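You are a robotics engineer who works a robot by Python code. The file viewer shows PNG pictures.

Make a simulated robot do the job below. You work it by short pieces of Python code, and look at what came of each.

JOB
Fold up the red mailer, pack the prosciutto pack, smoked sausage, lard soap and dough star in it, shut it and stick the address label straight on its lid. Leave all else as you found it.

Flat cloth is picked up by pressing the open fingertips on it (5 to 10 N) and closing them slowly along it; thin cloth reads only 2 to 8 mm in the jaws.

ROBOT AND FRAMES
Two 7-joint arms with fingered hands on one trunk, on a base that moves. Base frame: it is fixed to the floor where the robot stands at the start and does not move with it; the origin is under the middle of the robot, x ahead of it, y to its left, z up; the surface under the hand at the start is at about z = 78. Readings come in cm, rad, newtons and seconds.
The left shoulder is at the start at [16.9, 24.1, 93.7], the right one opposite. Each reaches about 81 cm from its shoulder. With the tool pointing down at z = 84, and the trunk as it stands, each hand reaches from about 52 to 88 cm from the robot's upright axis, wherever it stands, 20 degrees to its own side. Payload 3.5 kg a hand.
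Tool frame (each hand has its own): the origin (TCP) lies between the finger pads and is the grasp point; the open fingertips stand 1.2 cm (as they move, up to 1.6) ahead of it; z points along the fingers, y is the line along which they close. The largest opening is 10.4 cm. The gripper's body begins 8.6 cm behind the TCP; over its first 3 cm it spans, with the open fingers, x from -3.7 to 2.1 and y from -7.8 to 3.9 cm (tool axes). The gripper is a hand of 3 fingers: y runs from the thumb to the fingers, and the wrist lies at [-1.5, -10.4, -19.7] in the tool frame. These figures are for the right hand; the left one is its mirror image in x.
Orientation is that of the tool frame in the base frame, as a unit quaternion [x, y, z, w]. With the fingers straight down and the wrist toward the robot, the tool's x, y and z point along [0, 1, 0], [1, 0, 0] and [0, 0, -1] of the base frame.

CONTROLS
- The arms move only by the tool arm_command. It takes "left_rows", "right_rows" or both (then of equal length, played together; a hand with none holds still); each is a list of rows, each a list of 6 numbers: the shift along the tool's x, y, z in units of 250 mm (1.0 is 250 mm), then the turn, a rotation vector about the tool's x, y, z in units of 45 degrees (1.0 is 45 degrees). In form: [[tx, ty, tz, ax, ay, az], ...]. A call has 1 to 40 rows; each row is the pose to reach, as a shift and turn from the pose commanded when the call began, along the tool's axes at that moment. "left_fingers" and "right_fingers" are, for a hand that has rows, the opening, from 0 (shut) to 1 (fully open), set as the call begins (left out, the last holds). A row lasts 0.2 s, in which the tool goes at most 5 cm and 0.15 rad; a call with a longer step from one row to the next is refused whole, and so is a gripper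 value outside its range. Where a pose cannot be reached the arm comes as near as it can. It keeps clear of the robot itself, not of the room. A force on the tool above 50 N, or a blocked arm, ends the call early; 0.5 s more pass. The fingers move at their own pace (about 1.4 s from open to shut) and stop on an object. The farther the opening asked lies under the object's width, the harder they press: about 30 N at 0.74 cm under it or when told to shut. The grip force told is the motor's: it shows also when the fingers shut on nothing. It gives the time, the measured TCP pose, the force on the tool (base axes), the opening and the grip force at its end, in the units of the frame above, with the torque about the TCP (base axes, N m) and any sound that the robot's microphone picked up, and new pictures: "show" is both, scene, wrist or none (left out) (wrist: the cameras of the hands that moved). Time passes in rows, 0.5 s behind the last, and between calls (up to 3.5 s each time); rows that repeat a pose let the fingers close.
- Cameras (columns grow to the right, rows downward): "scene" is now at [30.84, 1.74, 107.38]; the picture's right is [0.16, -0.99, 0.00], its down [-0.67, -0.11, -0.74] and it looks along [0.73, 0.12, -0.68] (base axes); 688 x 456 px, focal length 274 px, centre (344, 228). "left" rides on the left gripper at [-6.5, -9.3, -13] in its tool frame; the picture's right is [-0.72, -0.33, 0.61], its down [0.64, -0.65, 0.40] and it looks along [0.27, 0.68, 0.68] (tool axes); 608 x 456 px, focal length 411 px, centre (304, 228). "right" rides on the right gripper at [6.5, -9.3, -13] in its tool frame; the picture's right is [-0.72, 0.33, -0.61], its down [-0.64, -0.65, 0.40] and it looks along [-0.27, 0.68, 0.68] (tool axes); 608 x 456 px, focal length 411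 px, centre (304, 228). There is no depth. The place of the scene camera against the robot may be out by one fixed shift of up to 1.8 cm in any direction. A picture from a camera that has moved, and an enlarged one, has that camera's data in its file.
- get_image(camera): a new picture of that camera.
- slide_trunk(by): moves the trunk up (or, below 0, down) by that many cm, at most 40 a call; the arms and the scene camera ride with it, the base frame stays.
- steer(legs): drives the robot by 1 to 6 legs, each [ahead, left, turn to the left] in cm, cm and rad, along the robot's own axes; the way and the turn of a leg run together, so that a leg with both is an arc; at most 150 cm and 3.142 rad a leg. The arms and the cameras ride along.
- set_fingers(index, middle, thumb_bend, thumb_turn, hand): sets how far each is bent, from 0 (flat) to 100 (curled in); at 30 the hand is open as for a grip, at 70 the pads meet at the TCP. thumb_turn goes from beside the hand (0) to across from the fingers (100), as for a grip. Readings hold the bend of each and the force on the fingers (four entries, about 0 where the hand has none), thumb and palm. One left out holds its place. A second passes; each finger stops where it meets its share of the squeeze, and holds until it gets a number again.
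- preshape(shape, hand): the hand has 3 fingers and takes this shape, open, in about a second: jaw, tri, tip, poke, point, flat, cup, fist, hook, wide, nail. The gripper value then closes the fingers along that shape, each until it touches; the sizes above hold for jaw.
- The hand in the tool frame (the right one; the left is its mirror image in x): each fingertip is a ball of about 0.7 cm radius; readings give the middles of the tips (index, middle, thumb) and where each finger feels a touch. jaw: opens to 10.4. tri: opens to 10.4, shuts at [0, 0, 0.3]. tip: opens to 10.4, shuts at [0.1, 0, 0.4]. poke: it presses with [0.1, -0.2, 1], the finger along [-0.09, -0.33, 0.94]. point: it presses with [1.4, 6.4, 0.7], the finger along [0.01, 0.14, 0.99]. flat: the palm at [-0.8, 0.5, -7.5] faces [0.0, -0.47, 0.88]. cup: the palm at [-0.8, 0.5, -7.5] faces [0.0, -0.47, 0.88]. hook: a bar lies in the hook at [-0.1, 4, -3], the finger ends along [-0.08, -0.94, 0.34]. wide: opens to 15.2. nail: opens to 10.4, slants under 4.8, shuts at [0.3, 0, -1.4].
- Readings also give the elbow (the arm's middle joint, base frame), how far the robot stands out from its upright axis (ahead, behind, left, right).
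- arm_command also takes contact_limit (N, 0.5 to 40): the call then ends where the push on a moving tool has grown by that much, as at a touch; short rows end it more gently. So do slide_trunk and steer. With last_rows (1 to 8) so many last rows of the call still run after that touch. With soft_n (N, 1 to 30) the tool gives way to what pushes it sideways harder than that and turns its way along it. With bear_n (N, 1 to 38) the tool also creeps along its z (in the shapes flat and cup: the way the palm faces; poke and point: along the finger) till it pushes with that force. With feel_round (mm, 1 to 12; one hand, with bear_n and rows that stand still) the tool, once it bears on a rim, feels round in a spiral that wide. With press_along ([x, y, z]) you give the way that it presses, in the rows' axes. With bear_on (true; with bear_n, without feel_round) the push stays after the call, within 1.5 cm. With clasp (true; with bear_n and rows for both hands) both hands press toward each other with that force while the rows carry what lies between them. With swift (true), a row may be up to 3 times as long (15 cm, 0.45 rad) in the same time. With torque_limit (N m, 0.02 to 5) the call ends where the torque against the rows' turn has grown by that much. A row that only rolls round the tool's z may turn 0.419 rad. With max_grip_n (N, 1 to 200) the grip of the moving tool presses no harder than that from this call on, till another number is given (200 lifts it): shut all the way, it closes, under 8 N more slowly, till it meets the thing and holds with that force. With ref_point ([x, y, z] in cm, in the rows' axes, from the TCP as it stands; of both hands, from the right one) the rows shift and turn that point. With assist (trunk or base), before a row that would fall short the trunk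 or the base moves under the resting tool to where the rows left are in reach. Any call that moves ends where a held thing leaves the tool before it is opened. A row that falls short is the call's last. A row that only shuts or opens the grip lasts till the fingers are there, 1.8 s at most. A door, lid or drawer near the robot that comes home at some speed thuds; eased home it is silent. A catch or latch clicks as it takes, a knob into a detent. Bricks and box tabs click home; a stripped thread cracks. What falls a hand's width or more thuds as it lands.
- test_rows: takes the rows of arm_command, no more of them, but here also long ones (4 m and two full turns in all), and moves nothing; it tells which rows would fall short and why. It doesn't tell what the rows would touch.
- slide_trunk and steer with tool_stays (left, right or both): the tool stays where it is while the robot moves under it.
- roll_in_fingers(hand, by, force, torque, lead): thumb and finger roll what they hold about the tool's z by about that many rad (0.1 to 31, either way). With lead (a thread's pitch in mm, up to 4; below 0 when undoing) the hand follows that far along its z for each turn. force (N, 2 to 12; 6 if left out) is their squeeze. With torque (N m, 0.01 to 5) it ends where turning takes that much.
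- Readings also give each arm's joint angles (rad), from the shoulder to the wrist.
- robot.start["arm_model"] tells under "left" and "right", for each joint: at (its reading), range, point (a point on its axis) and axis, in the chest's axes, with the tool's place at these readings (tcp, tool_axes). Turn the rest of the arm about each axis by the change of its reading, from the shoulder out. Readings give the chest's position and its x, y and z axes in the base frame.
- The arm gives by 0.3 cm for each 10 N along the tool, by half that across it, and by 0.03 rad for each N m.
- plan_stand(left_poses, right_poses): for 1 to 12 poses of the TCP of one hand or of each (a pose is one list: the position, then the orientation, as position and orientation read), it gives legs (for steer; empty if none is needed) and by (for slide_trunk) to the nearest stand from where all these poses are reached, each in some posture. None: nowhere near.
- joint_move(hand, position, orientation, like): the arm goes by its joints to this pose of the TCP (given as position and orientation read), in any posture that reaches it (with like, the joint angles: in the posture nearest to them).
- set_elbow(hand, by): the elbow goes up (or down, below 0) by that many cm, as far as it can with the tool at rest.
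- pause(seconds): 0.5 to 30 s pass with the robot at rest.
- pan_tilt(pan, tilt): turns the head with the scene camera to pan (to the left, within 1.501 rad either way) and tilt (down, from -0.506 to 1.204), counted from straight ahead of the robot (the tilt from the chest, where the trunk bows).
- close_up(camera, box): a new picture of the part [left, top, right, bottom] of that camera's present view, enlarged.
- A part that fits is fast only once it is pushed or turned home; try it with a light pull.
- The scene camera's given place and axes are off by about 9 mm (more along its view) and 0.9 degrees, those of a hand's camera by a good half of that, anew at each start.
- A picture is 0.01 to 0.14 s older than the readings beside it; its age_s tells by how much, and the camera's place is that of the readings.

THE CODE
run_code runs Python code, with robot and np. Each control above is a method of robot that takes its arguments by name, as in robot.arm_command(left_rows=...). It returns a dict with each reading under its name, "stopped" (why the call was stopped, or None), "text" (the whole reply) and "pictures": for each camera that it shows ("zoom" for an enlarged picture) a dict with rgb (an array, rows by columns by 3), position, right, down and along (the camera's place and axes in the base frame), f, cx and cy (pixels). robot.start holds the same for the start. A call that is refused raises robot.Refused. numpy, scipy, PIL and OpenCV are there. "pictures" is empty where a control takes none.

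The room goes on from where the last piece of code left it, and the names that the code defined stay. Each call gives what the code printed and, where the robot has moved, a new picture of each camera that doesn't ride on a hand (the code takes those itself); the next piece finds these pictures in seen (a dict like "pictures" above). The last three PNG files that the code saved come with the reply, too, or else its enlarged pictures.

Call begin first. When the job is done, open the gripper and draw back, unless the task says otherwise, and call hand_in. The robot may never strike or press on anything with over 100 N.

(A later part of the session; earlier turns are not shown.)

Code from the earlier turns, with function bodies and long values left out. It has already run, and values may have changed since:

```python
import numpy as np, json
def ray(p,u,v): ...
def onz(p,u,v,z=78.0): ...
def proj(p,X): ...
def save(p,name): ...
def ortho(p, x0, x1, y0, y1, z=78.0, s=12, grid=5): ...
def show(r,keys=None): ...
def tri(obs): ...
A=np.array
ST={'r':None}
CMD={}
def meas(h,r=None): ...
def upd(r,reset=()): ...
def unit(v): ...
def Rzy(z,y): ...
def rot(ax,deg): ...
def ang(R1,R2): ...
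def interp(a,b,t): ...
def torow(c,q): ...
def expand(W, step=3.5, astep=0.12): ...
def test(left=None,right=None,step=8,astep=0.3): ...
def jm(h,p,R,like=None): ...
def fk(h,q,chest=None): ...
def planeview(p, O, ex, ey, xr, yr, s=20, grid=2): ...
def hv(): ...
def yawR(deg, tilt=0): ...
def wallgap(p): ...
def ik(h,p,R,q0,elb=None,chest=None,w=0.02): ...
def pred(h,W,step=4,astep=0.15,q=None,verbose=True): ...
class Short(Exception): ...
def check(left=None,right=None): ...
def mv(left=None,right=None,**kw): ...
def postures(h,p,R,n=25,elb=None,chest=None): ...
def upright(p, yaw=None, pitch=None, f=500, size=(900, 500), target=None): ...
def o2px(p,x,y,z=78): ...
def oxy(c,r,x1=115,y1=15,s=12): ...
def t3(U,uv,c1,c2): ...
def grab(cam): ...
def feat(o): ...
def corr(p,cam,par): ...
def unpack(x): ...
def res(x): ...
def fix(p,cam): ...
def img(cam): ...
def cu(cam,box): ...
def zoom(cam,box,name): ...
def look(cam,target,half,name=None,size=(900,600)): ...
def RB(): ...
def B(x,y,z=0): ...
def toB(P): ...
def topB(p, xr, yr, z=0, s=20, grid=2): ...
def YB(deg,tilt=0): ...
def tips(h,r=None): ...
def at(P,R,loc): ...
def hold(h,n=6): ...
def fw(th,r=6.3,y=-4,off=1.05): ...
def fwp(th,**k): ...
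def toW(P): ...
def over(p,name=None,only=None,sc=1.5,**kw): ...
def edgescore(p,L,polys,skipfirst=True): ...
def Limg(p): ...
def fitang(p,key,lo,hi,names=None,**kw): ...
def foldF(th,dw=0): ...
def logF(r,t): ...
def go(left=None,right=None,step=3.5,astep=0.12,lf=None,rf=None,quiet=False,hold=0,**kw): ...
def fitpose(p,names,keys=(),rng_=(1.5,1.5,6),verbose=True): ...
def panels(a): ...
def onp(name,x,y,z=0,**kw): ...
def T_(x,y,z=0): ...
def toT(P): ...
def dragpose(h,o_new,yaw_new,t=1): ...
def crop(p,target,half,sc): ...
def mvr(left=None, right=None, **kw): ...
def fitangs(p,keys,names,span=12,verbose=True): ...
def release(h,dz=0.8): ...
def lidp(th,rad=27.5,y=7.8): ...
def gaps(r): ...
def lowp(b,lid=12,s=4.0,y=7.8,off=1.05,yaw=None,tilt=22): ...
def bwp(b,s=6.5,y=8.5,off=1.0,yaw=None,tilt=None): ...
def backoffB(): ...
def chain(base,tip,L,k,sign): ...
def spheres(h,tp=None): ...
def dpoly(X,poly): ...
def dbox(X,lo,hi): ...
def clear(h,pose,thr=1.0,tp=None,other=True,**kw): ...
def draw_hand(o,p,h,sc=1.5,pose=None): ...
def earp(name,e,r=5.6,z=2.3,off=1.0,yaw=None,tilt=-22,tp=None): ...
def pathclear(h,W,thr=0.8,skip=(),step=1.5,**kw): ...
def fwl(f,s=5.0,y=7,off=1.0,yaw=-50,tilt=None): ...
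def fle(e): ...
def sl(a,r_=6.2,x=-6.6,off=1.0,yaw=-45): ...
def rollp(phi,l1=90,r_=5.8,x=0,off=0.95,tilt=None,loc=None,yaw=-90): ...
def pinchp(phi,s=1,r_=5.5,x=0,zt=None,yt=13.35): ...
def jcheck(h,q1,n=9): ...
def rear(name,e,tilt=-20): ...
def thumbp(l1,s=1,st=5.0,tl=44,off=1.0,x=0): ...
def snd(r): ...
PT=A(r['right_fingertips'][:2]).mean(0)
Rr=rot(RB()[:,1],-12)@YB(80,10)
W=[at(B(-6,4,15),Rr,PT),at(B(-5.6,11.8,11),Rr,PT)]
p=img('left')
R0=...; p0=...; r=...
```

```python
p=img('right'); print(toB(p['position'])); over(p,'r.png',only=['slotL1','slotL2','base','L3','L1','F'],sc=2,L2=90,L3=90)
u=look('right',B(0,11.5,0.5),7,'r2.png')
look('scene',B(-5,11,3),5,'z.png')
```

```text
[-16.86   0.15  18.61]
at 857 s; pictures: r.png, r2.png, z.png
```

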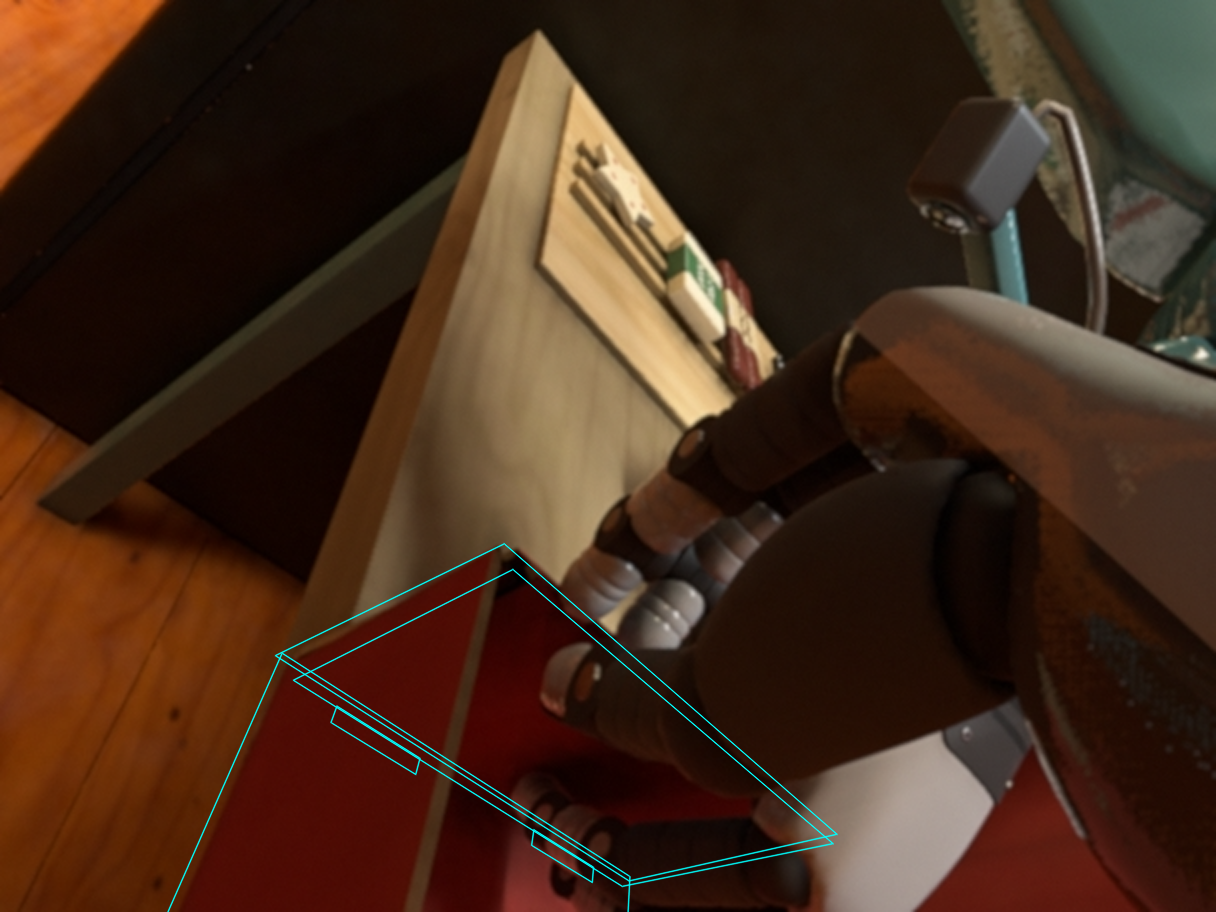

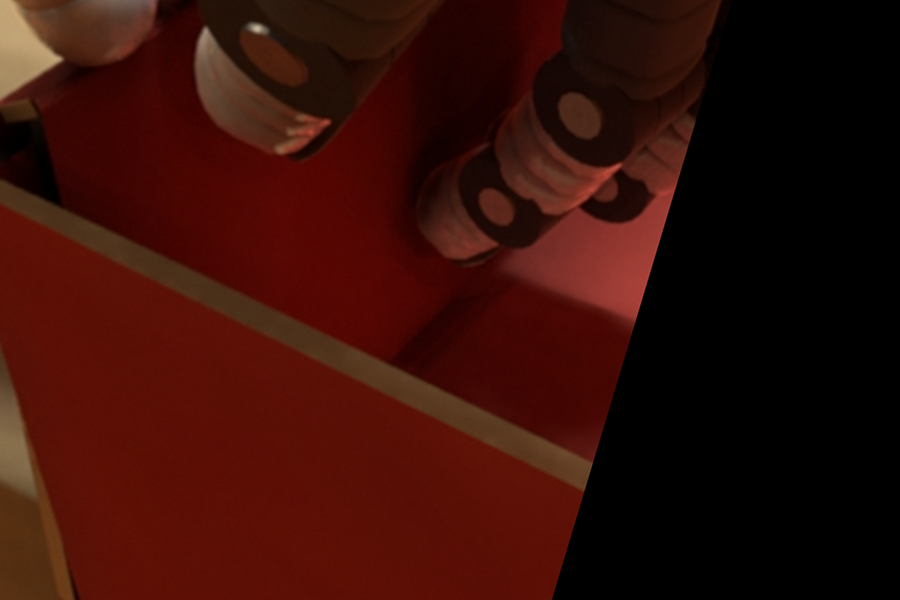

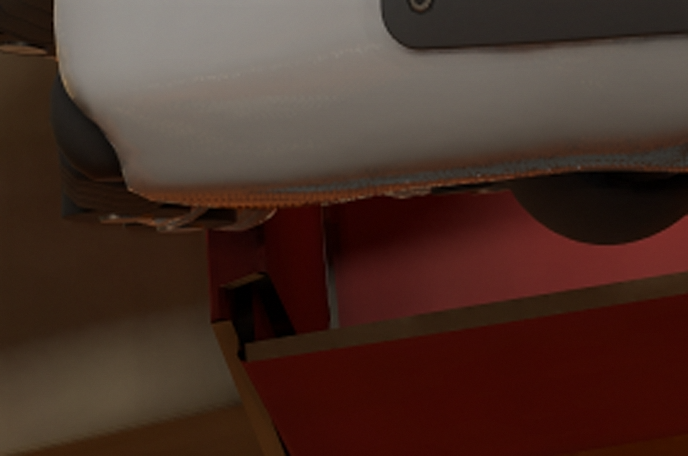

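```python
r=ST['r']; print(r['text'])
print(toB(tips('left')))
```

```text
t: 856.7
left_position: [57.1, 2.54, 81.69]
left_orientation: [0.994, 0.033, 0.0, -0.102]
left_force: [1.6, -0.2, -0.9]
left_wrist_torque: [-0.02, -0.03, 0.01]
left_width: 0.99
left_gripper_force: 8.4
left_shape: jaw
left_bend: [67.0, 66.0, 67.0, 100.0]
left_finger forces: [3.6, 2.3, 0.1, 0.0, 5.1, 0.0]
left_fingertips: [[-0.61, 1.17, 0.39], [1.06, 1.21, 0.37], [-0.05, -0.85, 0.23]]
left_touch: [[-0.55, 0.62, 0.51], [1.12, 0.75, 0.49], [-0.02, -0.28, 0.12]]
left_joint angles: [0.689, 0.38, -1.077, 1.548, 0.974, -1.201, -0.661]
left_elbow: [39.34, 29.45, 105.45]
right_position: [51.27, 0.82, 87.61]
right_orientation: [0.044, 0.987, 0.109, 0.107]
right_force: [-0.5, 0.5, 16.3]
right_wrist_torque: [0.24, 0.12, 0.02]
right_width: 0.62
right_gripper_force: 0.1
right_shape: jaw
right_bend: [66.0, 68.0, 67.0, 100.0]
right_finger forces: [15.4, 0.0, 0.0, 0.1, 0.0, 0.1]
right_fingertips: [[0.61, 1.01, 0.47], [-1.05, 1.08, 0.38], [0.02, -1.1, 0.3]]
right_touch: [[1.01, 1.04, 1.24], -, -]
right_joint angles: [0.168, 0.265, -0.742, 1.981, 0.648, -1.042, -0.731]
right_elbow: [29.33, -33.86, 99.02]
right joints allow a turn about the tool's z of: [0.698, -2.618]
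trunk travel left (down, up): [-37.9, 37.5]
robot x, y, heading: [18.46, -4.37, 0.049]
stands out: [45.3, 24.0, 40.3, 36.8]
chest position: [21.03, -4.48, 128.54]
chest axes: [[0.9962, 0.048, -0.0722], [-0.0482, 0.9988, 0.0001], [0.0721, 0.0034, 0.9974]]
head pan, tilt: [-0.148, 0.949]
stops so far: 1
[[-0.61 11.19  2.77]
 [ 1.06 11.14  2.79]
 [-0.05 13.13  3.34]]
at 857 s; pictures: none, as the robot has not moved
```

```python
def touch(h,r=None):
    r=r or ST['r']; p,R=meas(h,r); out=[]
    for t in r[h+'_touch']:
        try: out.append(toB(A(t,float)@R.T+p).round(2).tolist())
        except Exception: out.append(None)
    return out
print(touch('left'),touch('right'))
for b in [65.5,64,62.5]:
    r=robot.set_fingers(index=b+0.5,middle=b-0.3,hand='left'); upd(r)
    print(b,r['left_bend'],r['left_finger forces'],r['left_width'],'RF',r['right_force'],toB(tips('right'))[0].round(2),touch('left'),touch('right'),snd(r))
    if snd(r): break
look('scene',B(-5,11,3),5,'z.png')
```

```text
[[-0.55, 11.75, 2.76], [1.12, 11.61, 2.77], [-0.02, 12.55, 3.33]] [[-6.48, 12.35, 8.16], None, None]
65.5 [66.0, 65.0, 66.0, 100.0] [1.2, 0.1, 0.1, 0.0, 0.6, 0.0] 0.85 RF [-0.7, 1.8, 15.8] [-6.25 12.21  9.05] [[-0.63, 11.71, 2.79], None, [-0.0, 12.52, 3.44]] [[-6.46, 12.54, 8.19], None, None] []
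64 [65.0, 63.0, 66.0, 100.0] [0.8, 0.1, 0.1, 0.0, 0.1, 0.0] 0.94 RF [-0.6, 2.9, 13.9] [-6.26 12.2   8.99] [[-0.68, 11.71, 2.77], None, None] [[-6.5, 12.45, 8.17], None, None] []
62.5 [64.0, 62.0, 66.0, 100.0] [0.7, 0.1, 0.0, 0.0, 0.4, 0.1] 0.97 RF [-0.3, 2.7, 15.3] [-6.32 12.13  8.99] [[-0.62, 11.61, 2.61], None, None] [[-6.53, 12.41, 8.19], None, None] []
at 860 s; pictures: scene, z.png
```

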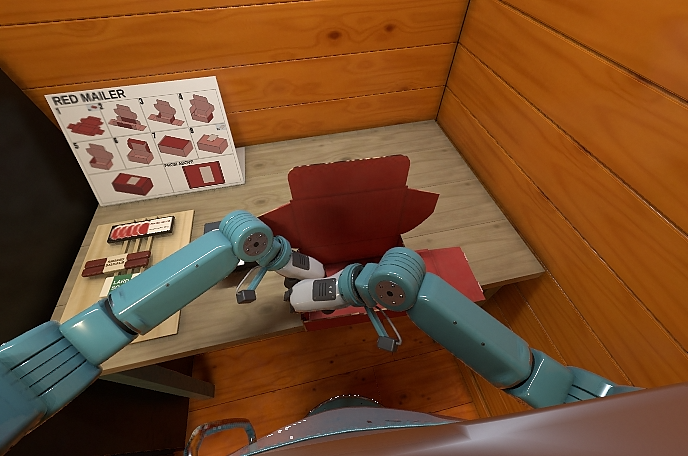

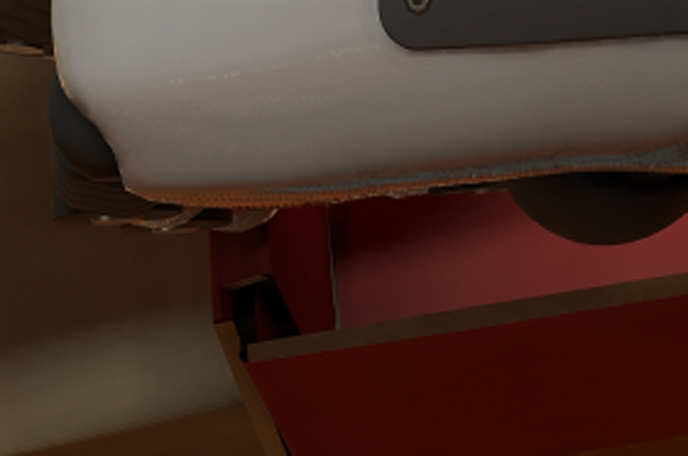

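```python
for b in [61.5,60,58.5]:
    r=robot.set_fingers(index=b+0.5,middle=b-0.3,hand='left'); upd(r)
    print(b,r['left_bend'],r['left_finger forces'],r['left_width'],'RF',r['right_force'],toB(tips('right'))[0].round(2),toB(tips('left'))[:,1].round(2),touch('left'),touch('right'),snd(r))
    if snd(r): break
look('scene',B(-5,11,3),5,'z.png')
look('right',B(0,11.5,0.5),5,'r2.png')
```

```text
61.5 [63.0, 61.0, 67.0, 100.0] [0.5, 0.1, 0.0, 0.0, 0.2, 0.1] 1.16 RF [-0.8, 3.0, 14.7] [-6.24 11.99  9.  ] [11.   10.49 13.33] [[-0.72, 11.53, 2.55], None, None] [[-6.38, 12.28, 8.27], None, None] []
Traceback (most recent call last):
  File "code117", line 3, in <module>
    print(b,r['left_bend'],r['left_finger forces'],r['left_width'],'RF',r['right_force'],toB(tips('right'))[0].round(2),toB(tips('left'))[:,1].round(2),touch('left'),touch('right'),snd(r))
                                                                                                                                                        ~~~~~^^^^^^^^
  File "code116", line 3, in touch
    for t in r[h+'_touch']:
             ~^^^^^^^^^^^^
KeyError: 'left_touch'
at 863 s; pictures: scene
```

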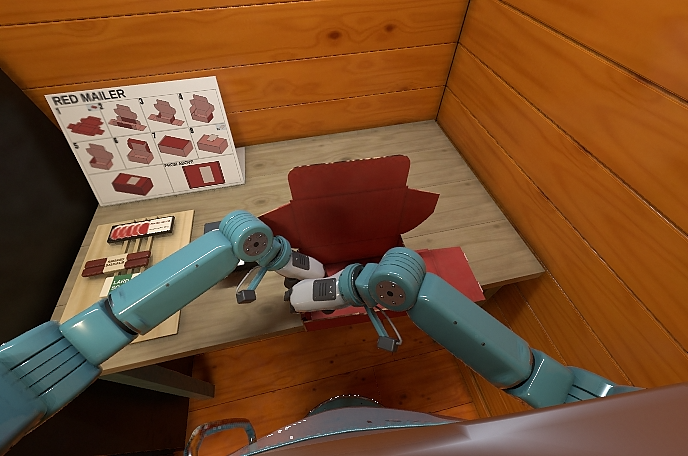

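```python
def touch(h,r=None):
    r=r or ST['r']; p,R=meas(h,r); out=[]
    for t in r.get(h+'_touch',[]) or []:
        try: out.append(toB(A(t,float)@R.T+p).round(2).tolist())
        except Exception: out.append(None)
    return out
print(ST['r']['text']); print(toB(tips('left')).round(2))
look('scene',B(-5,11,3),5,'z.png')
look('right',B(0,11.5,0.5),5,'r2.png')
```

```text
t: 862.7
left_position: [57.07, 2.57, 81.69]
left_orientation: [0.994, 0.033, 0.0, -0.102]
left_force: [0.5, 0.5, 0.5]
left_mean force: [0.08, -0.17, 0.12]
left_wrist_torque: [-0.02, 0.01, -0.01]
left_width: 1.42
left_gripper_force: 0.1
left_shape: fingers
left_bend: [61.0, 59.0, 67.0, 100.0]
left_finger forces: [0.2, 0.0, 0.1, 0.0, 0.1, 0.0]
left_fingertips: [[-0.68, 1.76, 0.49], [1.01, 2.07, 0.41], [0.02, -0.95, 0.12]]
left_joint angles: [0.689, 0.38, -1.077, 1.55, 0.972, -1.203, -0.661]
left_elbow: [39.34, 29.45, 105.45]
right_position: [51.19, 0.81, 87.56]
right_orientation: [0.044, 0.987, 0.109, 0.107]
right_force: [-1.4, 3.0, 16.1]
right_mean force: [-0.49, 2.92, 15.49]
right_wrist_torque: [0.29, 0.15, 0.01]
right_width: 0.69
right_gripper_force: 0.1
right_shape: jaw
right_bend: [67.0, 68.0, 67.0, 100.0]
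right_finger forces: [16.0, 0.1, 0.0, 0.0, 0.0, 0.0]
right_fingertips: [[0.61, 0.94, 0.38], [-1.05, 1.08, 0.38], [0.02, -1.1, 0.3]]
right_touch: [[1.0, 1.06, 1.24], -, -]
right_joint angles: [0.166, 0.265, -0.742, 1.979, 0.648, -1.038, -0.733]
right_elbow: [29.33, -33.86, 99.02]
trunk travel left (down, up): [-37.9, 37.5]
robot x, y, heading: [18.46, -4.36, 0.049]
stands out: [45.3, 24.0, 40.3, 36.8]
chest position: [21.03, -4.44, 128.54]
chest axes: [[0.9962, 0.048, -0.0722], [-0.0482, 0.9988, -0.0002], [0.0721, 0.0037, 0.9974]]
head pan, tilt: [-0.148, 0.949]
stops so far: 1
[[-0.71 10.66  2.55]
 [ 0.98 10.34  2.58]
 [-0.01 13.24  3.47]]
at 863 s; pictures: z.png, r2.png
```

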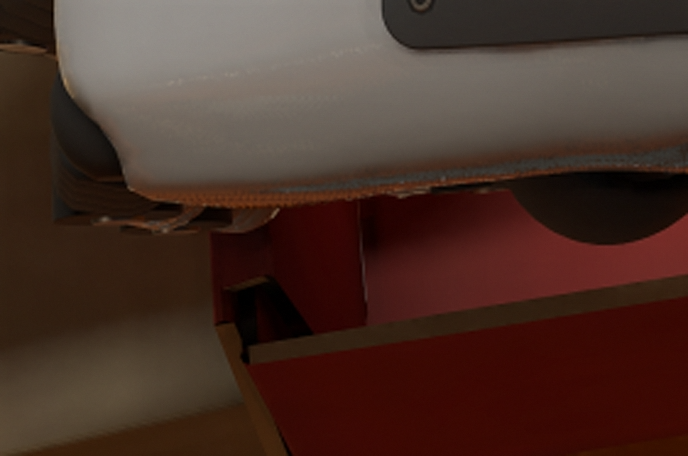

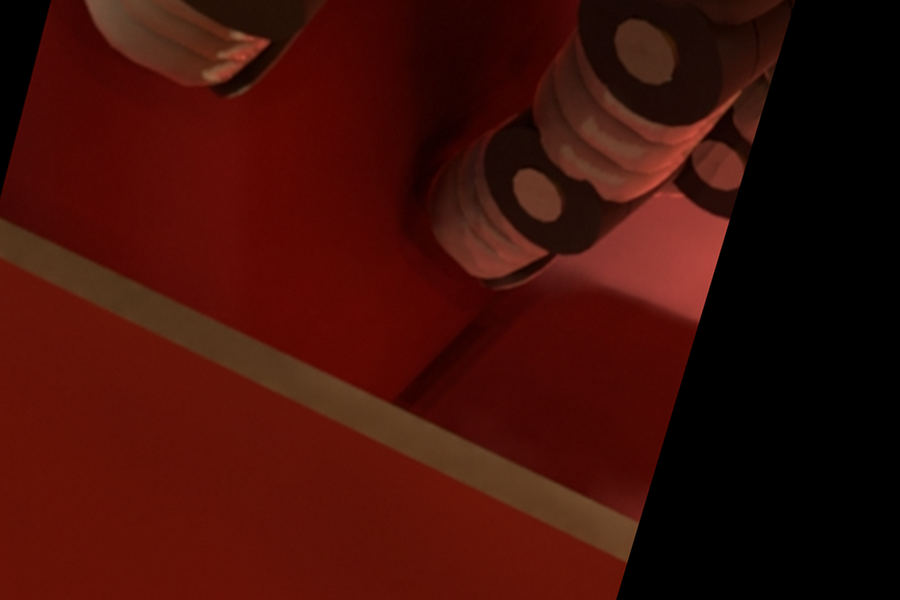

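```python
r=robot.set_fingers(index=65.5,middle=65.5,hand='left'); upd(r)
print(r['left_bend'],r['left_finger forces'],touch('left'),snd(r))
p0,R0=meas('right')
r=mvr(right=(p0+[0,0,1.2],R0),step=0.4,hold=1,quiet=True)
print(toB(tips('right')).round(2), touch('left'), r['left_finger forces'])
t=toB(tips('right'))[0]; d=B(-6.1,11.4,10)-toW(t)
r=go(right=(meas('right')[0]+d,R0),step=0.4,hold=1,quiet=True)
print(toB(tips('right')).round(2))
p0,R0=CMD['right']
r=go(right=(p0+[0,0,-1.4],R0),step=0.2,contact_limit=3,quiet=True); print(snd(r)); print(toB(tips('right')).round(2),touch('right'),touch('left'))
look('scene',B(-5,11,3),5,'z.png')
```

```text
[64.0, 65.0, 66.0, 100.0] [0.2, 0.3, 0.0, 0.0, 0.2, 0.0] [None, [1.06, 11.66, 2.78], None] []
[[-6.52 11.86 10.19]
 [-4.86 11.61 10.45]
 [-6.19  9.69  9.82]] [None, None, [0.02, 12.58, 3.36]] [0.2, 0.3, 0.0, 0.1, 0.5, 0.1]
[[-6.17 11.32  9.98]
 [-4.5  11.07 10.24]
 [-5.84  9.14  9.61]]
[]
[[-5.99 11.19  8.37]
 [-4.35 11.14  8.82]
 [-5.69  9.21  8.18]] [[-6.27, 11.89, 8.05], None, None] [None, [1.09, 11.73, 2.67], [-0.01, 12.67, 3.38]]
at 869 s; pictures: scene, z.png
```

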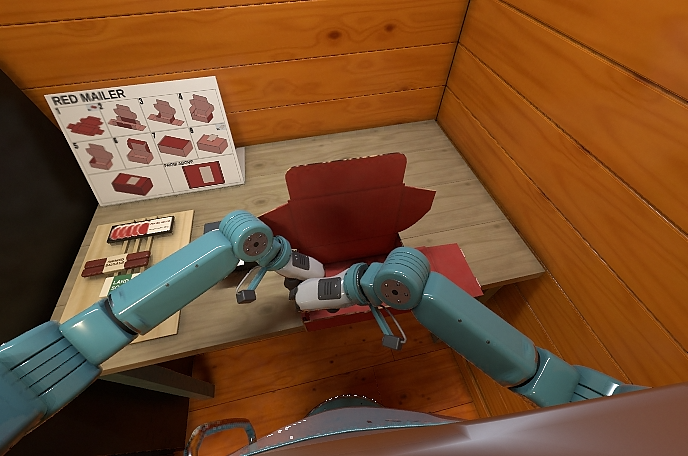

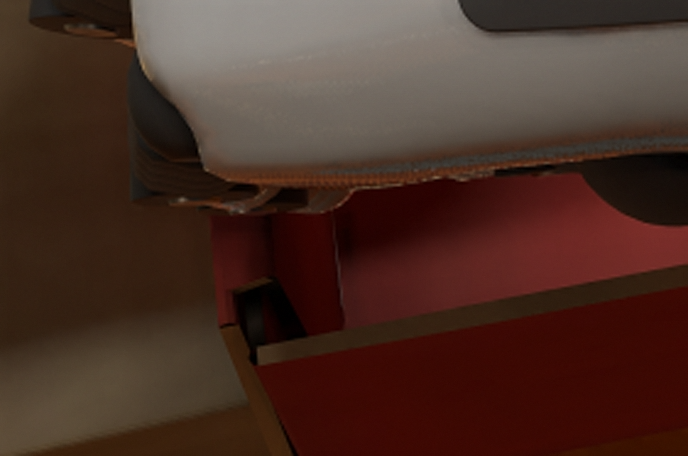

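```python
p0,R0=meas('right')
r=mvr(right=(p0+[0,0,3.0],R0),step=0.6,hold=1,quiet=True); show(r); print(touch('left'))
print(r['right_bend'],r['right_fingertips'])
u=look('left',toW(toB(tips('right'))[0]+[0,0,2]),7,'l.png')
```

```text
L p=[57.12  2.56 81.67] F=[0.2 0.1 0.5] w=1.12 ff=[0.5 0.3 0.  0.  1.  0.1] elb=[ 39.34  29.45 105.45]
R p=[51.54  0.06 90.03] F=[ 0.6  0.  -0.3] w=0.71 ff=[0.  0.  0.  0.1 0.  0. ] elb=[ 30.33 -34.64  99.33]
right joints allow a turn about the tool's z of: [0.698, -4.014]
stops so far: 1
[[-0.58, 11.6, 2.6], None, [0.08, 12.69, 3.39]]
[68.0, 68.0, 67.0, 100.0] [[0.64, 1.0, 0.39], [-1.05, 1.08, 0.38], [0.02, -1.1, 0.3]]
at 871 s; pictures: scene, l.png
```

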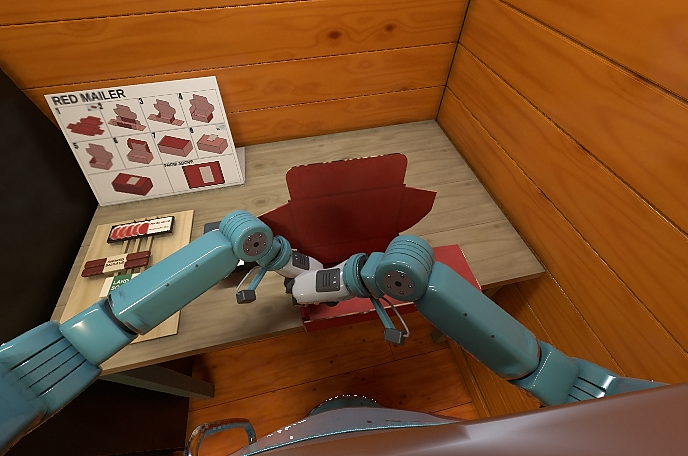

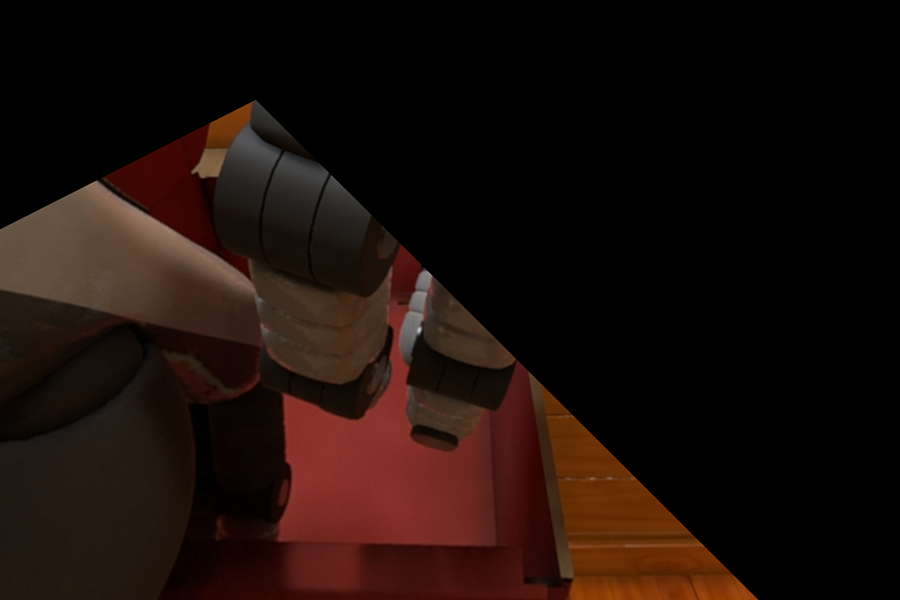

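```python
def fj(r=None,h='right'):
    tp=A((r or ST['r'])[h+'_fingertips'],float).copy(); m=1 if h=='right' else -1; tp[:,0]*=m
    return [chain(b,t,L,0.75,1) for b,t,L in [((1.0,3.2,-7.9),tp[0],[4.7,2.6,1.6]),((-1.1,3.4,-8.3),tp[1],[5.0,3.0,1.7])]]
print(A(fj()).round(2))
p0,R0=CMD['right']
r=mv(right=(p0+RB()@[-1,-3,3],R0),quiet=True)
r=robot.set_fingers(thumb_bend=30,hand='right'); upd(r)
r=robot.set_fingers(index=80,middle=80,hand='right'); upd(r)
print(r['right_bend'],r['right_fingertips']); print(A(fj()).round(2))
p=img('right'); save(p,'r.png')
```

```text
[[[ 1.    3.2  -7.9 ]
  [ 0.81  3.08 -3.21]
  [ 0.7   2.04 -0.83]
  [ 0.64  1.    0.39]]

 [[-1.1   3.4  -8.3 ]
  [-1.07  3.82 -3.32]
  [-1.06  2.42 -0.66]
  [-1.05  1.08  0.38]]]
STOPPED: stopped in row 2 (left hand): the held thing left the tool; the commanded pose is now the measured one
L p=[57.12  2.56 81.66] F=[-0.1  0.3  0.8] w=1.12 ff=[0.5 0.3 0.  0.  0.9 0.1] elb=[ 39.33  29.41 105.63]
R p=[50.82 -3.19 92.98] F=[ 0.1 -0.6  0.3] w=0.71 ff=[0.1 0.1 0.  0.1 0.  0. ] elb=[ 29.76 -36.61  99.9 ]
right joints allow a turn about the tool's z of: [0.698, -3.665]
stops so far: 1
stopped in row 2 (left hand): the held thing left the tool; the commanded pose is now the measured one
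Traceback (most recent call last):
  File "code121", line 6, in <module>
    r=mv(right=(p0+RB()@[-1,-3,3],R0),quiet=True)
  File "code15", line 20, in mv
    return go(left,right,**kw)
  File "code37", line 30, in go
    if r['stopped'] and 'contact_limit' not in kw and 'torque_limit' not in kw and not kw.get('_ok'): raise Short('stopped')
                                                                                                      ^^^^^^^^^^^^^^^^^^^^^^
Short: stopped
at 872 s; pictures: scene
```

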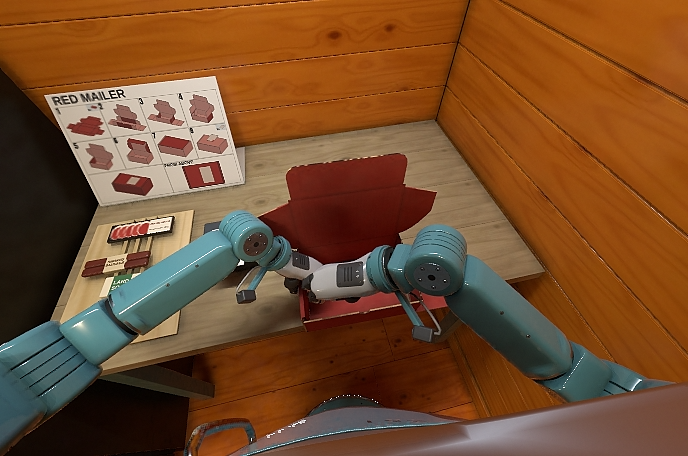

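```python
r=robot.set_fingers(thumb_bend=30,hand='right'); upd(r)
r=robot.set_fingers(index=85,middle=85,hand='right'); upd(r)
print(r['right_bend'],r['right_fingertips']); print(A(fj()).round(2))
p=img('right'); save(p,'r.png')
look('left',toW(toB(tips('right'))[0]+[0,0,2]),7,'l.png')
```

```text
[81.0, 83.0, 34.0, 100.0] [[0.52, -1.37, -1.51], [-1.02, -1.33, -2.48], [-0.69, -5.92, 0.12]]
[[[ 1.    3.2  -7.9 ]
  [ 0.74  2.27 -3.3 ]
  [ 0.59  0.22 -1.71]
  [ 0.52 -1.37 -1.51]]

 [[-1.1   3.4  -8.3 ]
  [-1.06  2.98 -3.32]
  [-1.03  0.29 -1.97]
  [-1.02 -1.33 -2.48]]]
at 875 s; pictures: scene, r.png, l.png
```

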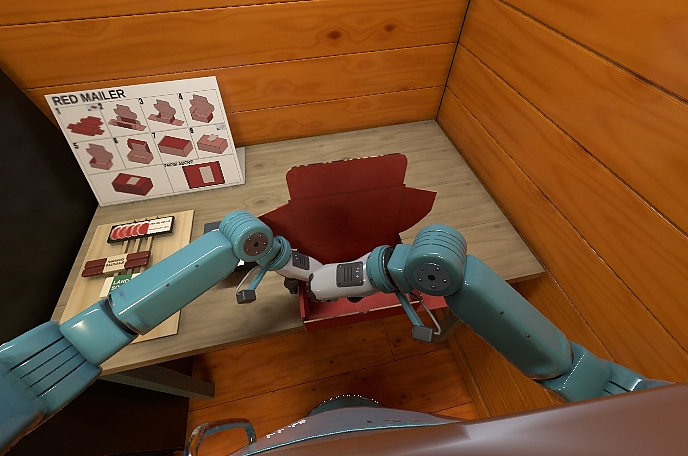

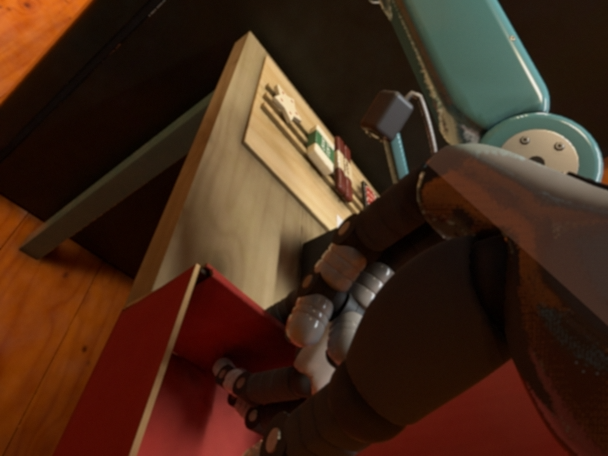

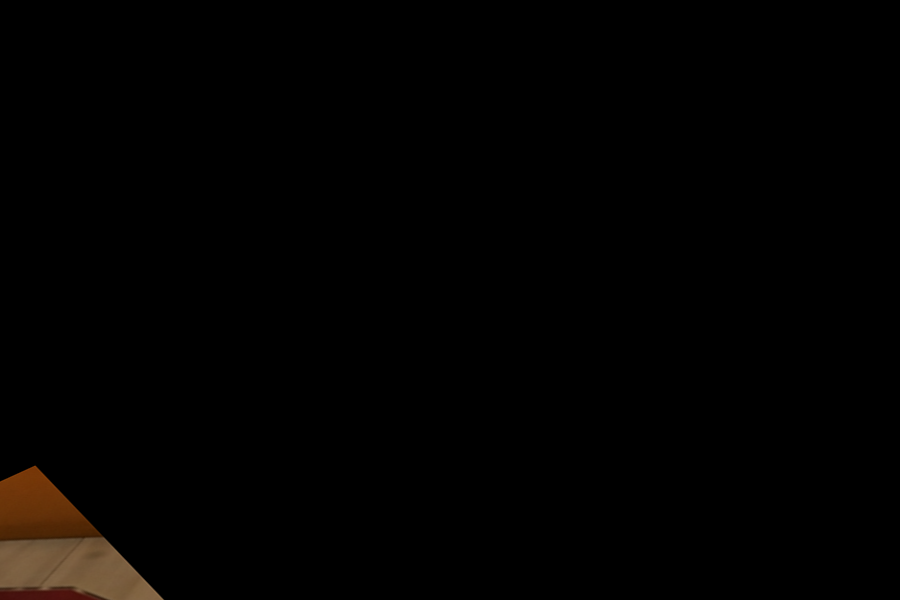

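```python
r=robot.set_fingers(index=86,middle=92,hand='right'); upd(r)
print(r['right_bend'],r['right_fingertips']); J=A(fj()); print(J.round(2))
d=J[0][3]-J[0][2]; print('distal angle',np.degrees(np.arctan2(d[2],-d[1])))
PD=(J[0][3]+J[0][2])/2
for yaw in (80,90):
  for tl in (0,5,10):
    for roll in (-12,-18):
      R_=rot(RB()[:,1],roll)@YB(yaw,tl); q=at(B(-5.8,11.75,9.1),R_,PD)
      print(yaw,tl,roll,(toB(J[0][2:]@R_.T+q[0])[:,2]).round(2),clear('right',q,1.2),check(right=q)[0])
```

```text
[86.0, 92.0, 34.0, 100.0] [[0.4, -1.55, -2.86], [-0.85, -1.42, -4.35], [-0.69, -5.92, 0.12]]
[[[ 1.    3.2  -7.9 ]
  [ 0.66  2.35 -3.29]
  [ 0.45 -0.05 -2.3 ]
  [ 0.4  -1.55 -2.86]]

 [[-1.1   3.4  -8.3 ]
  [-0.95  2.65 -3.36]
  [-0.85 -0.33 -3.04]
  [-0.85 -1.42 -4.35]]]
distal angle -20.338608212568623
80 0 -12 [8.85 9.35] {'FL': 'index2 0.2', 'L1': 'index2 -0.0', 'L3': 'index2 -0.1', 'other': 'palm-palm 1.0'} True
80 0 -18 [8.87 9.33] {'FL': 'index2 0.2', 'L1': 'index2 0.0', 'L3': 'index2 -0.1', 'other': 'palm-palm 1.6'} True
80 5 -12 [8.92 9.28] {'FL': 'index2 0.3', 'L1': 'index2 0.1', 'L3': 'index3 -0.1', 'other': 'palm-palm 1.0'} True
80 5 -18 [8.93 9.27] {'FL': 'index2 0.3', 'L1': 'index2 0.1', 'L3': 'index3 -0.1', 'other': 'palm-palm 1.7'} True
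80 10 -12 [8.98 9.22] {'FL': 'index2 0.4', 'L1': 'index2 0.1', 'L3': 'index3 -0.1', 'other': 'palm-palm 1.2'} True
80 10 -18 [9.  9.2] {'FL': 'index2 0.4', 'L1': 'index2 0.1', 'L3': 'index3 -0.1', 'other': 'palm-palm 1.8'} True
90 0 -12 [8.82 9.38] {'FL': 'index2 0.2', 'L1': 'index2 -0.0', 'L3': 'index2 -0.1', 'other': 'palm-palm 1.4'} True
90 0 -18 [8.83 9.37] {'FL': 'index2 0.2', 'L1': 'index2 -0.0', 'L3': 'index2 -0.1', 'other': 'thumb3-index1 1.9'} True
90 5 -12 [8.89 9.31] {'FL': 'index2 0.3', 'L1': 'index2 0.0', 'L3': 'index3 -0.1', 'other': 'palm-palm 1.4'} True
90 5 -18 [8.89 9.31] {'FL': 'index2 0.3', 'L1': 'index2 0.0', 'L3': 'index3 -0.1', 'other': 'thumb3-index1 1.7'} True
90 10 -12 [8.95 9.25] {'FL': 'index2 0.3', 'L1': 'index2 0.1', 'L3': 'index3 -0.1', 'other': 'palm-palm 1.5'} True
90 10 -18 [8.96 9.24] {'FL': 'index2 0.4', 'L1': 'index2 0.1', 'L3': 'index3 -0.1', 'other': 'thumb3-index1 1.5'} True
at 876 s; pictures: scene
```

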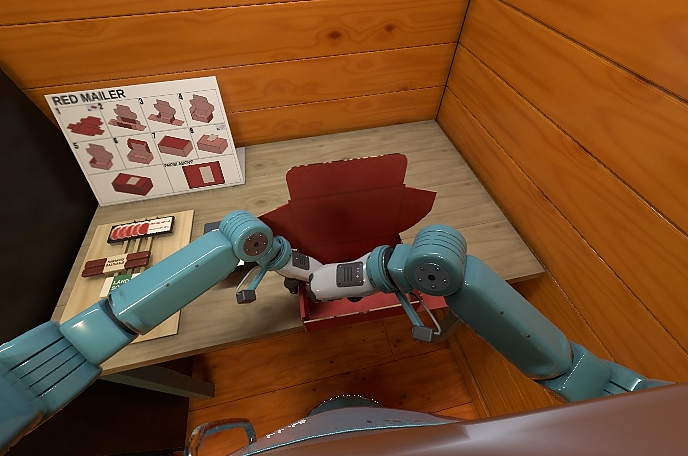

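```python
r=robot.set_fingers(thumb_bend=8,hand='right'); upd(r); print(r['right_bend'],r['right_fingertips'])
R_=rot(RB()[:,1],-17)@YB(88,25); q=at(B(-5.6,11.75,9.1),R_,PD); q1=at(B(-5.6,11.75,10.6),R_,PD); q0=at(B(-6.5,9,13),R_,PD)
print((toB(J[0][2:]@R_.T+q[0])).round(2),clear('right',q,1.5),check(right=[q0,q1,q]))
print(pathclear('right',[q0,q1],1.2))
```

```text
[86.0, 92.0, 4.0, 100.0] [[0.4, -1.55, -2.86], [-0.9, -1.29, -4.24], [-0.92, -7.38, -0.55]]
[[-5.62 12.55  9.16]
 [-5.58 10.95  9.04]] {'FL': 'index3 0.5', 'L1': 'index2 0.3', 'L3': 'index3 -0.1', 'other': 'thumb3-index1 1.5'} (True, 'every row is in reach\nright fingertips at the last pose, as now bent (base frame): [[51.6, 0.8, 87.3], [52.4, 0.5, 89.0], [54.3, -3.3, 83.3]]')
{'other': 'thumb3-index1 1.3'}
at 877 s; pictures: scene
```

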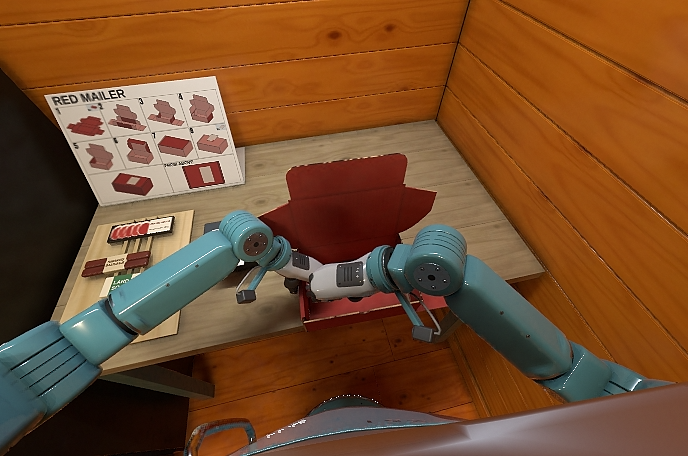

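```python
r=mvr(right=[q0,q1],step=1.5,quiet=True); print(toB(tips('right')).round(2))
r=go(right=(CMD['right'][0]+[0,0,-1.9],R_),step=0.2,contact_limit=3,quiet=True); print(snd(r)); print(toB(tips('right')).round(2),touch('right'),touch('left'),r['right_finger forces'])
look('left',B(-5,12,8),5,'l.png')
look('scene',B(-5,11,3),5,'z.png')
```

```text
[[-5.59 10.87 10.64]
 [-4.75 10.47 12.32]
 [-3.16  6.53  6.61]]
STOPPED: stopped in row 10 (right hand): the force on the tool changed by as much as was asked; the commanded pose now lies on the row's line, as far along as the tool got
L p=[57.11  2.56 81.67] F=[-0.1  0.1 -0.4] w=1.07 ff=[0.4 0.3 0.  0.1 0.8 0. ] elb=[ 39.33  29.41 105.63]
R p=[52.43  3.45 85.5 ] F=[-0.7 -0.5  1.9] w=4.76 ff=[2.4 0.1 0.  0.  0.  0.1] elb=[ 31.07 -35.09  99.54]
right joints allow a turn about the tool's z of: [0.698, -2.618]
stops so far: 1
stopped in row 10 (right hand): the force on the tool changed by as much as was asked; the commanded pose now lies on the row's line, as far along as the tool got
[]
[[-5.61 10.82  8.85]
 [-4.81 10.47 10.58]
 [-3.22  6.53  4.86]] [[-5.68, 11.89, 8.32], None, None] [[-0.55, 11.57, 2.66], None, [0.01, 12.65, 3.27]] [2.4, 0.1, 0.0, 0.0, 0.0, 0.1]
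at 882 s; pictures: scene, l.png, z.png
```

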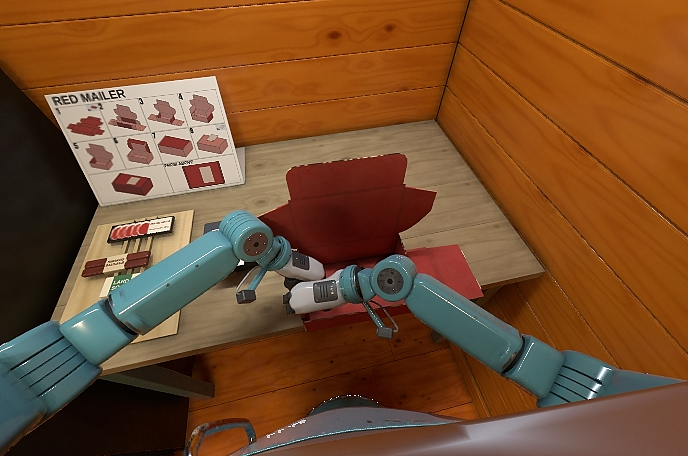

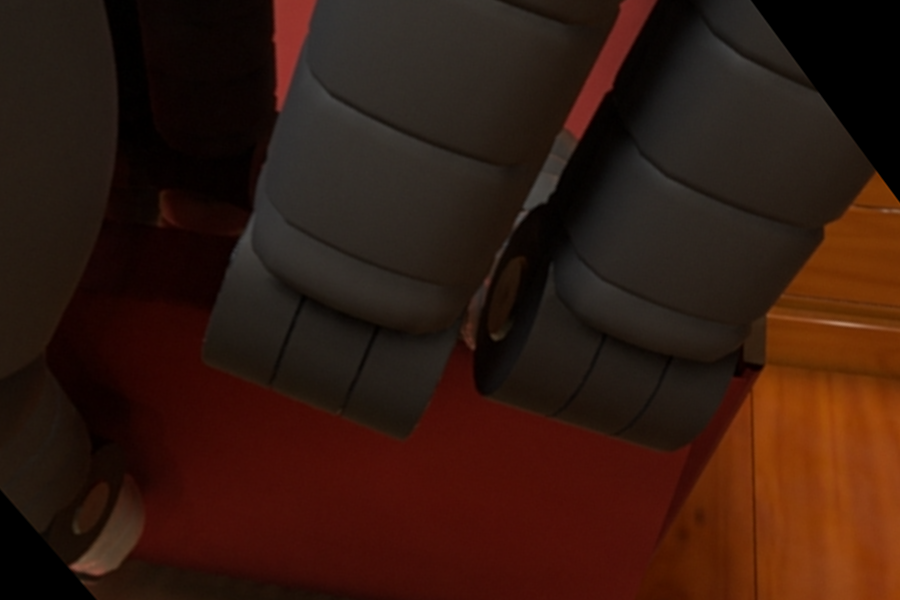

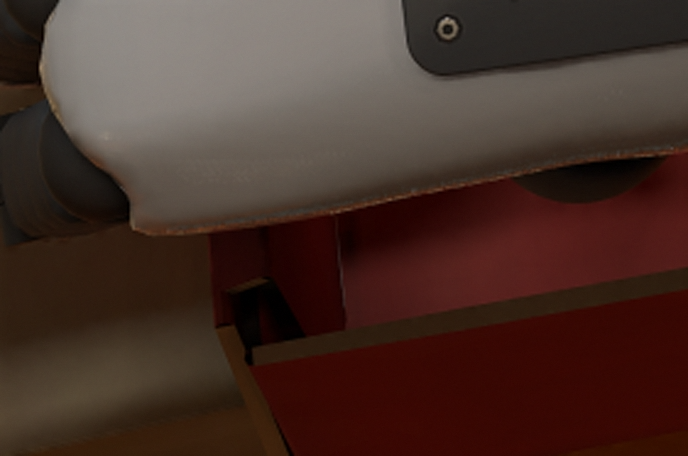

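```python
for k in range(9):
    p0,R0=CMD['right']
    r=mvr(right=(p0+[0,0,-0.15],R0),step=0.25,hold=1,quiet=True)
    print(k,toB(tips('right'))[0].round(2),touch('right')[0],r['right_force'],r['right_finger forces'][0],r['left_finger forces'],touch('left'),snd(r))
    if snd(r) or r['right_force'][2]>20: break
look('scene',B(-5,11,3),5,'z.png')
```

```text
0 [-5.49 10.91  8.97] [-5.73, 12.02, 8.45] [-2.4, -0.2, 3.7] 4.2 [0.2, 0.2, 0.0, 0.1, 0.8, 0.1] [None, None, [-0.02, 12.71, 3.33]] []
1 [-5.59 11.04  8.94] [-5.71, 12.03, 8.37] [-1.1, -0.1, 4.5] 4.8 [0.2, 0.2, 0.0, 0.0, 0.8, 0.0] [None, None, [-0.01, 12.67, 3.33]] []
2 [-5.74 11.23  8.85] [-5.69, 12.46, 8.37] [0.6, -1.2, 4.4] 4.9 [0.0, 0.4, 0.1, 0.1, 1.2, 0.1] [None, [1.19, 11.67, 2.56], [0.04, 12.66, 3.34]] []
STOPPED: stopped in row 2 (left hand): the held thing left the tool; the commanded pose is now the measured one
L p=[57.11  2.53 81.67] F=[-0.3  0.  -0.1] w=1.06 ff=[0.  0.9 0.  0.  0.9 0. ] elb=[ 39.33  29.41 105.63]
R p=[52.45  3.64 85.42] F=[ 0.5 -1.3  1.7] w=5.01 ff=[2.  0.1 0.  0.  0.  0. ] elb=[ 31.27 -34.58  99.42]
right joints allow a turn about the tool's z of: [0.698, -2.618]
stops so far: 1
stopped in row 2 (left hand): the held thing left the tool; the commanded pose is now the measured one
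STOPPED: stopped in row 3 (left hand): the held thing left the tool; the commanded pose is now the measured one
L p=[57.11  2.53 81.66] F=[ 0.4 -0.8  0. ] w=1.05 ff=[0.1 0.5 0.1 0.  0.7 0. ] elb=[ 39.27  29.34 105.26]
R p=[52.51  3.63 85.55] F=[0.7 0.  0.3] w=4.98 ff=[0.4 0.1 0.  0.  0.  0. ] elb=[ 31.39 -34.65  99.5 ]
right joints allow a turn about the tool's z of: [0.698, -2.618]
stops so far: 1
stopped in row 3 (left hand): the held thing left the tool; the commanded pose is now the measured one
STOPPED: stopped in row 4 (left hand): the held thing left the tool; the commanded pose is now the measured one
L p=[57.1   2.5  81.69] F=[ 1.1 -0.1  0.2] w=1.07 ff=[0.  1.5 0.  0.1 0.8 0.1] elb=[ 39.35  29.28 105.26]
R p=[52.49  3.61 85.55] F=[-0.4 -0.3  0.3] w=4.8 ff=[0.5 0.  0.  0.  0.  0. ] elb=[ 31.27 -34.32  99.59]
right joints allow a turn about the tool's z of: [0.698, -2.618]
stops so far: 1
stopped in row 4 (left hand): the held thing left the tool; the commanded pose is now the measured one
STOPPED: stopped in row 3 (left hand): the held thing left the tool; the commanded pose is now the measured one
L p=[57.11  2.53 81.66] F=[-0.4  0.3 -0.4] w=1.05 ff=[0.  0.7 0.  0.  0.7 0. ] elb=[ 39.13  29.46 105.47]
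R p=[52.5   3.64 85.58] F=[ 0.1 -0.5  1.2] w=4.83 ff=[0.5 0.  0.  0.  0.  0.1] elb=[ 31.27 -34.32  99.59]
right joints allow a turn about the tool's z of: [0.698, -2.618]
stops so far: 1
stopped in row 3 (left hand): the held thing left the tool; the commanded pose is now the measured one
Traceback (most recent call last):
  File "code126", line 3, in <module>
    r=mvr(right=(p0+[0,0,-0.15],R0),step=0.25,hold=1,quiet=True)
  File "code56", line 13, in mvr
    raise Short('again and again')
Short: again and again
at 889 s; pictures: scene
```

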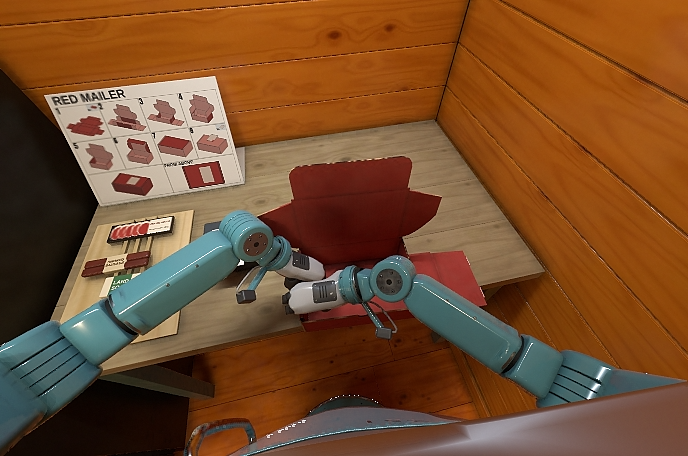

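```python
r=robot.arm_command(left_rows=[[0]*6]*6,max_grip_n=10,left_fingers=0.0); upd(r,['left']); show(r)
p0,R0=meas('right'); r=mvr(right=(p0+[0,0,1.0],R0),step=0.4,hold=1,quiet=True); show(r)
p=img('scene'); fitpose(p,['F','R1','R3','LID','T','DR'],rng_=(1,1,4)); over(p,'s.png',sc=2)
print(touch('left'),toB(tips('right')).round(2))
```

```text
L p=[57.1   2.54 81.63] F=[-1.1 -1.3 -0.6] w=0.98 ff=[5.9 2.4 0.  0.  7.2 0.1] elb=[ 39.15  29.58 105.48]
R p=[52.52  3.79 85.64] F=[-0.5  1.2  3.9] w=4.42 ff=[3.6 0.  0.  0.  0.  0.1] elb=[ 31.27 -34.32  99.59]
left joints allow a turn about the tool's z of: [1.571, -1.571]
stops so far: 1
L p=[57.13  2.56 81.65] F=[-0.4  0.3  0. ] w=0.98 ff=[5.5 2.3 0.1 0.1 7.7 0. ] elb=[ 39.15  29.58 105.48]
R p=[52.57  3.91 86.54] F=[-0.6  0.1 -0.1] w=4.85 ff=[0.1 0.  0.  0.  0.1 0. ] elb=[ 31.49 -34.69  99.29]
right joints allow a turn about the tool's z of: [0.698, -2.793]
stops so far: 1
fit [59.36 -9.1  78.3 ] -1.7 {} score 0.28
[[-3.1, 11.09, 2.89], [-1.47, 11.16, 2.88], [-2.59, 12.16, 3.35]] [[-7.97 10.04  9.79]
 [-7.09  9.78 11.6 ]
 [-5.13  6.04  5.86]]
at 892 s; pictures: scene, s.png
```

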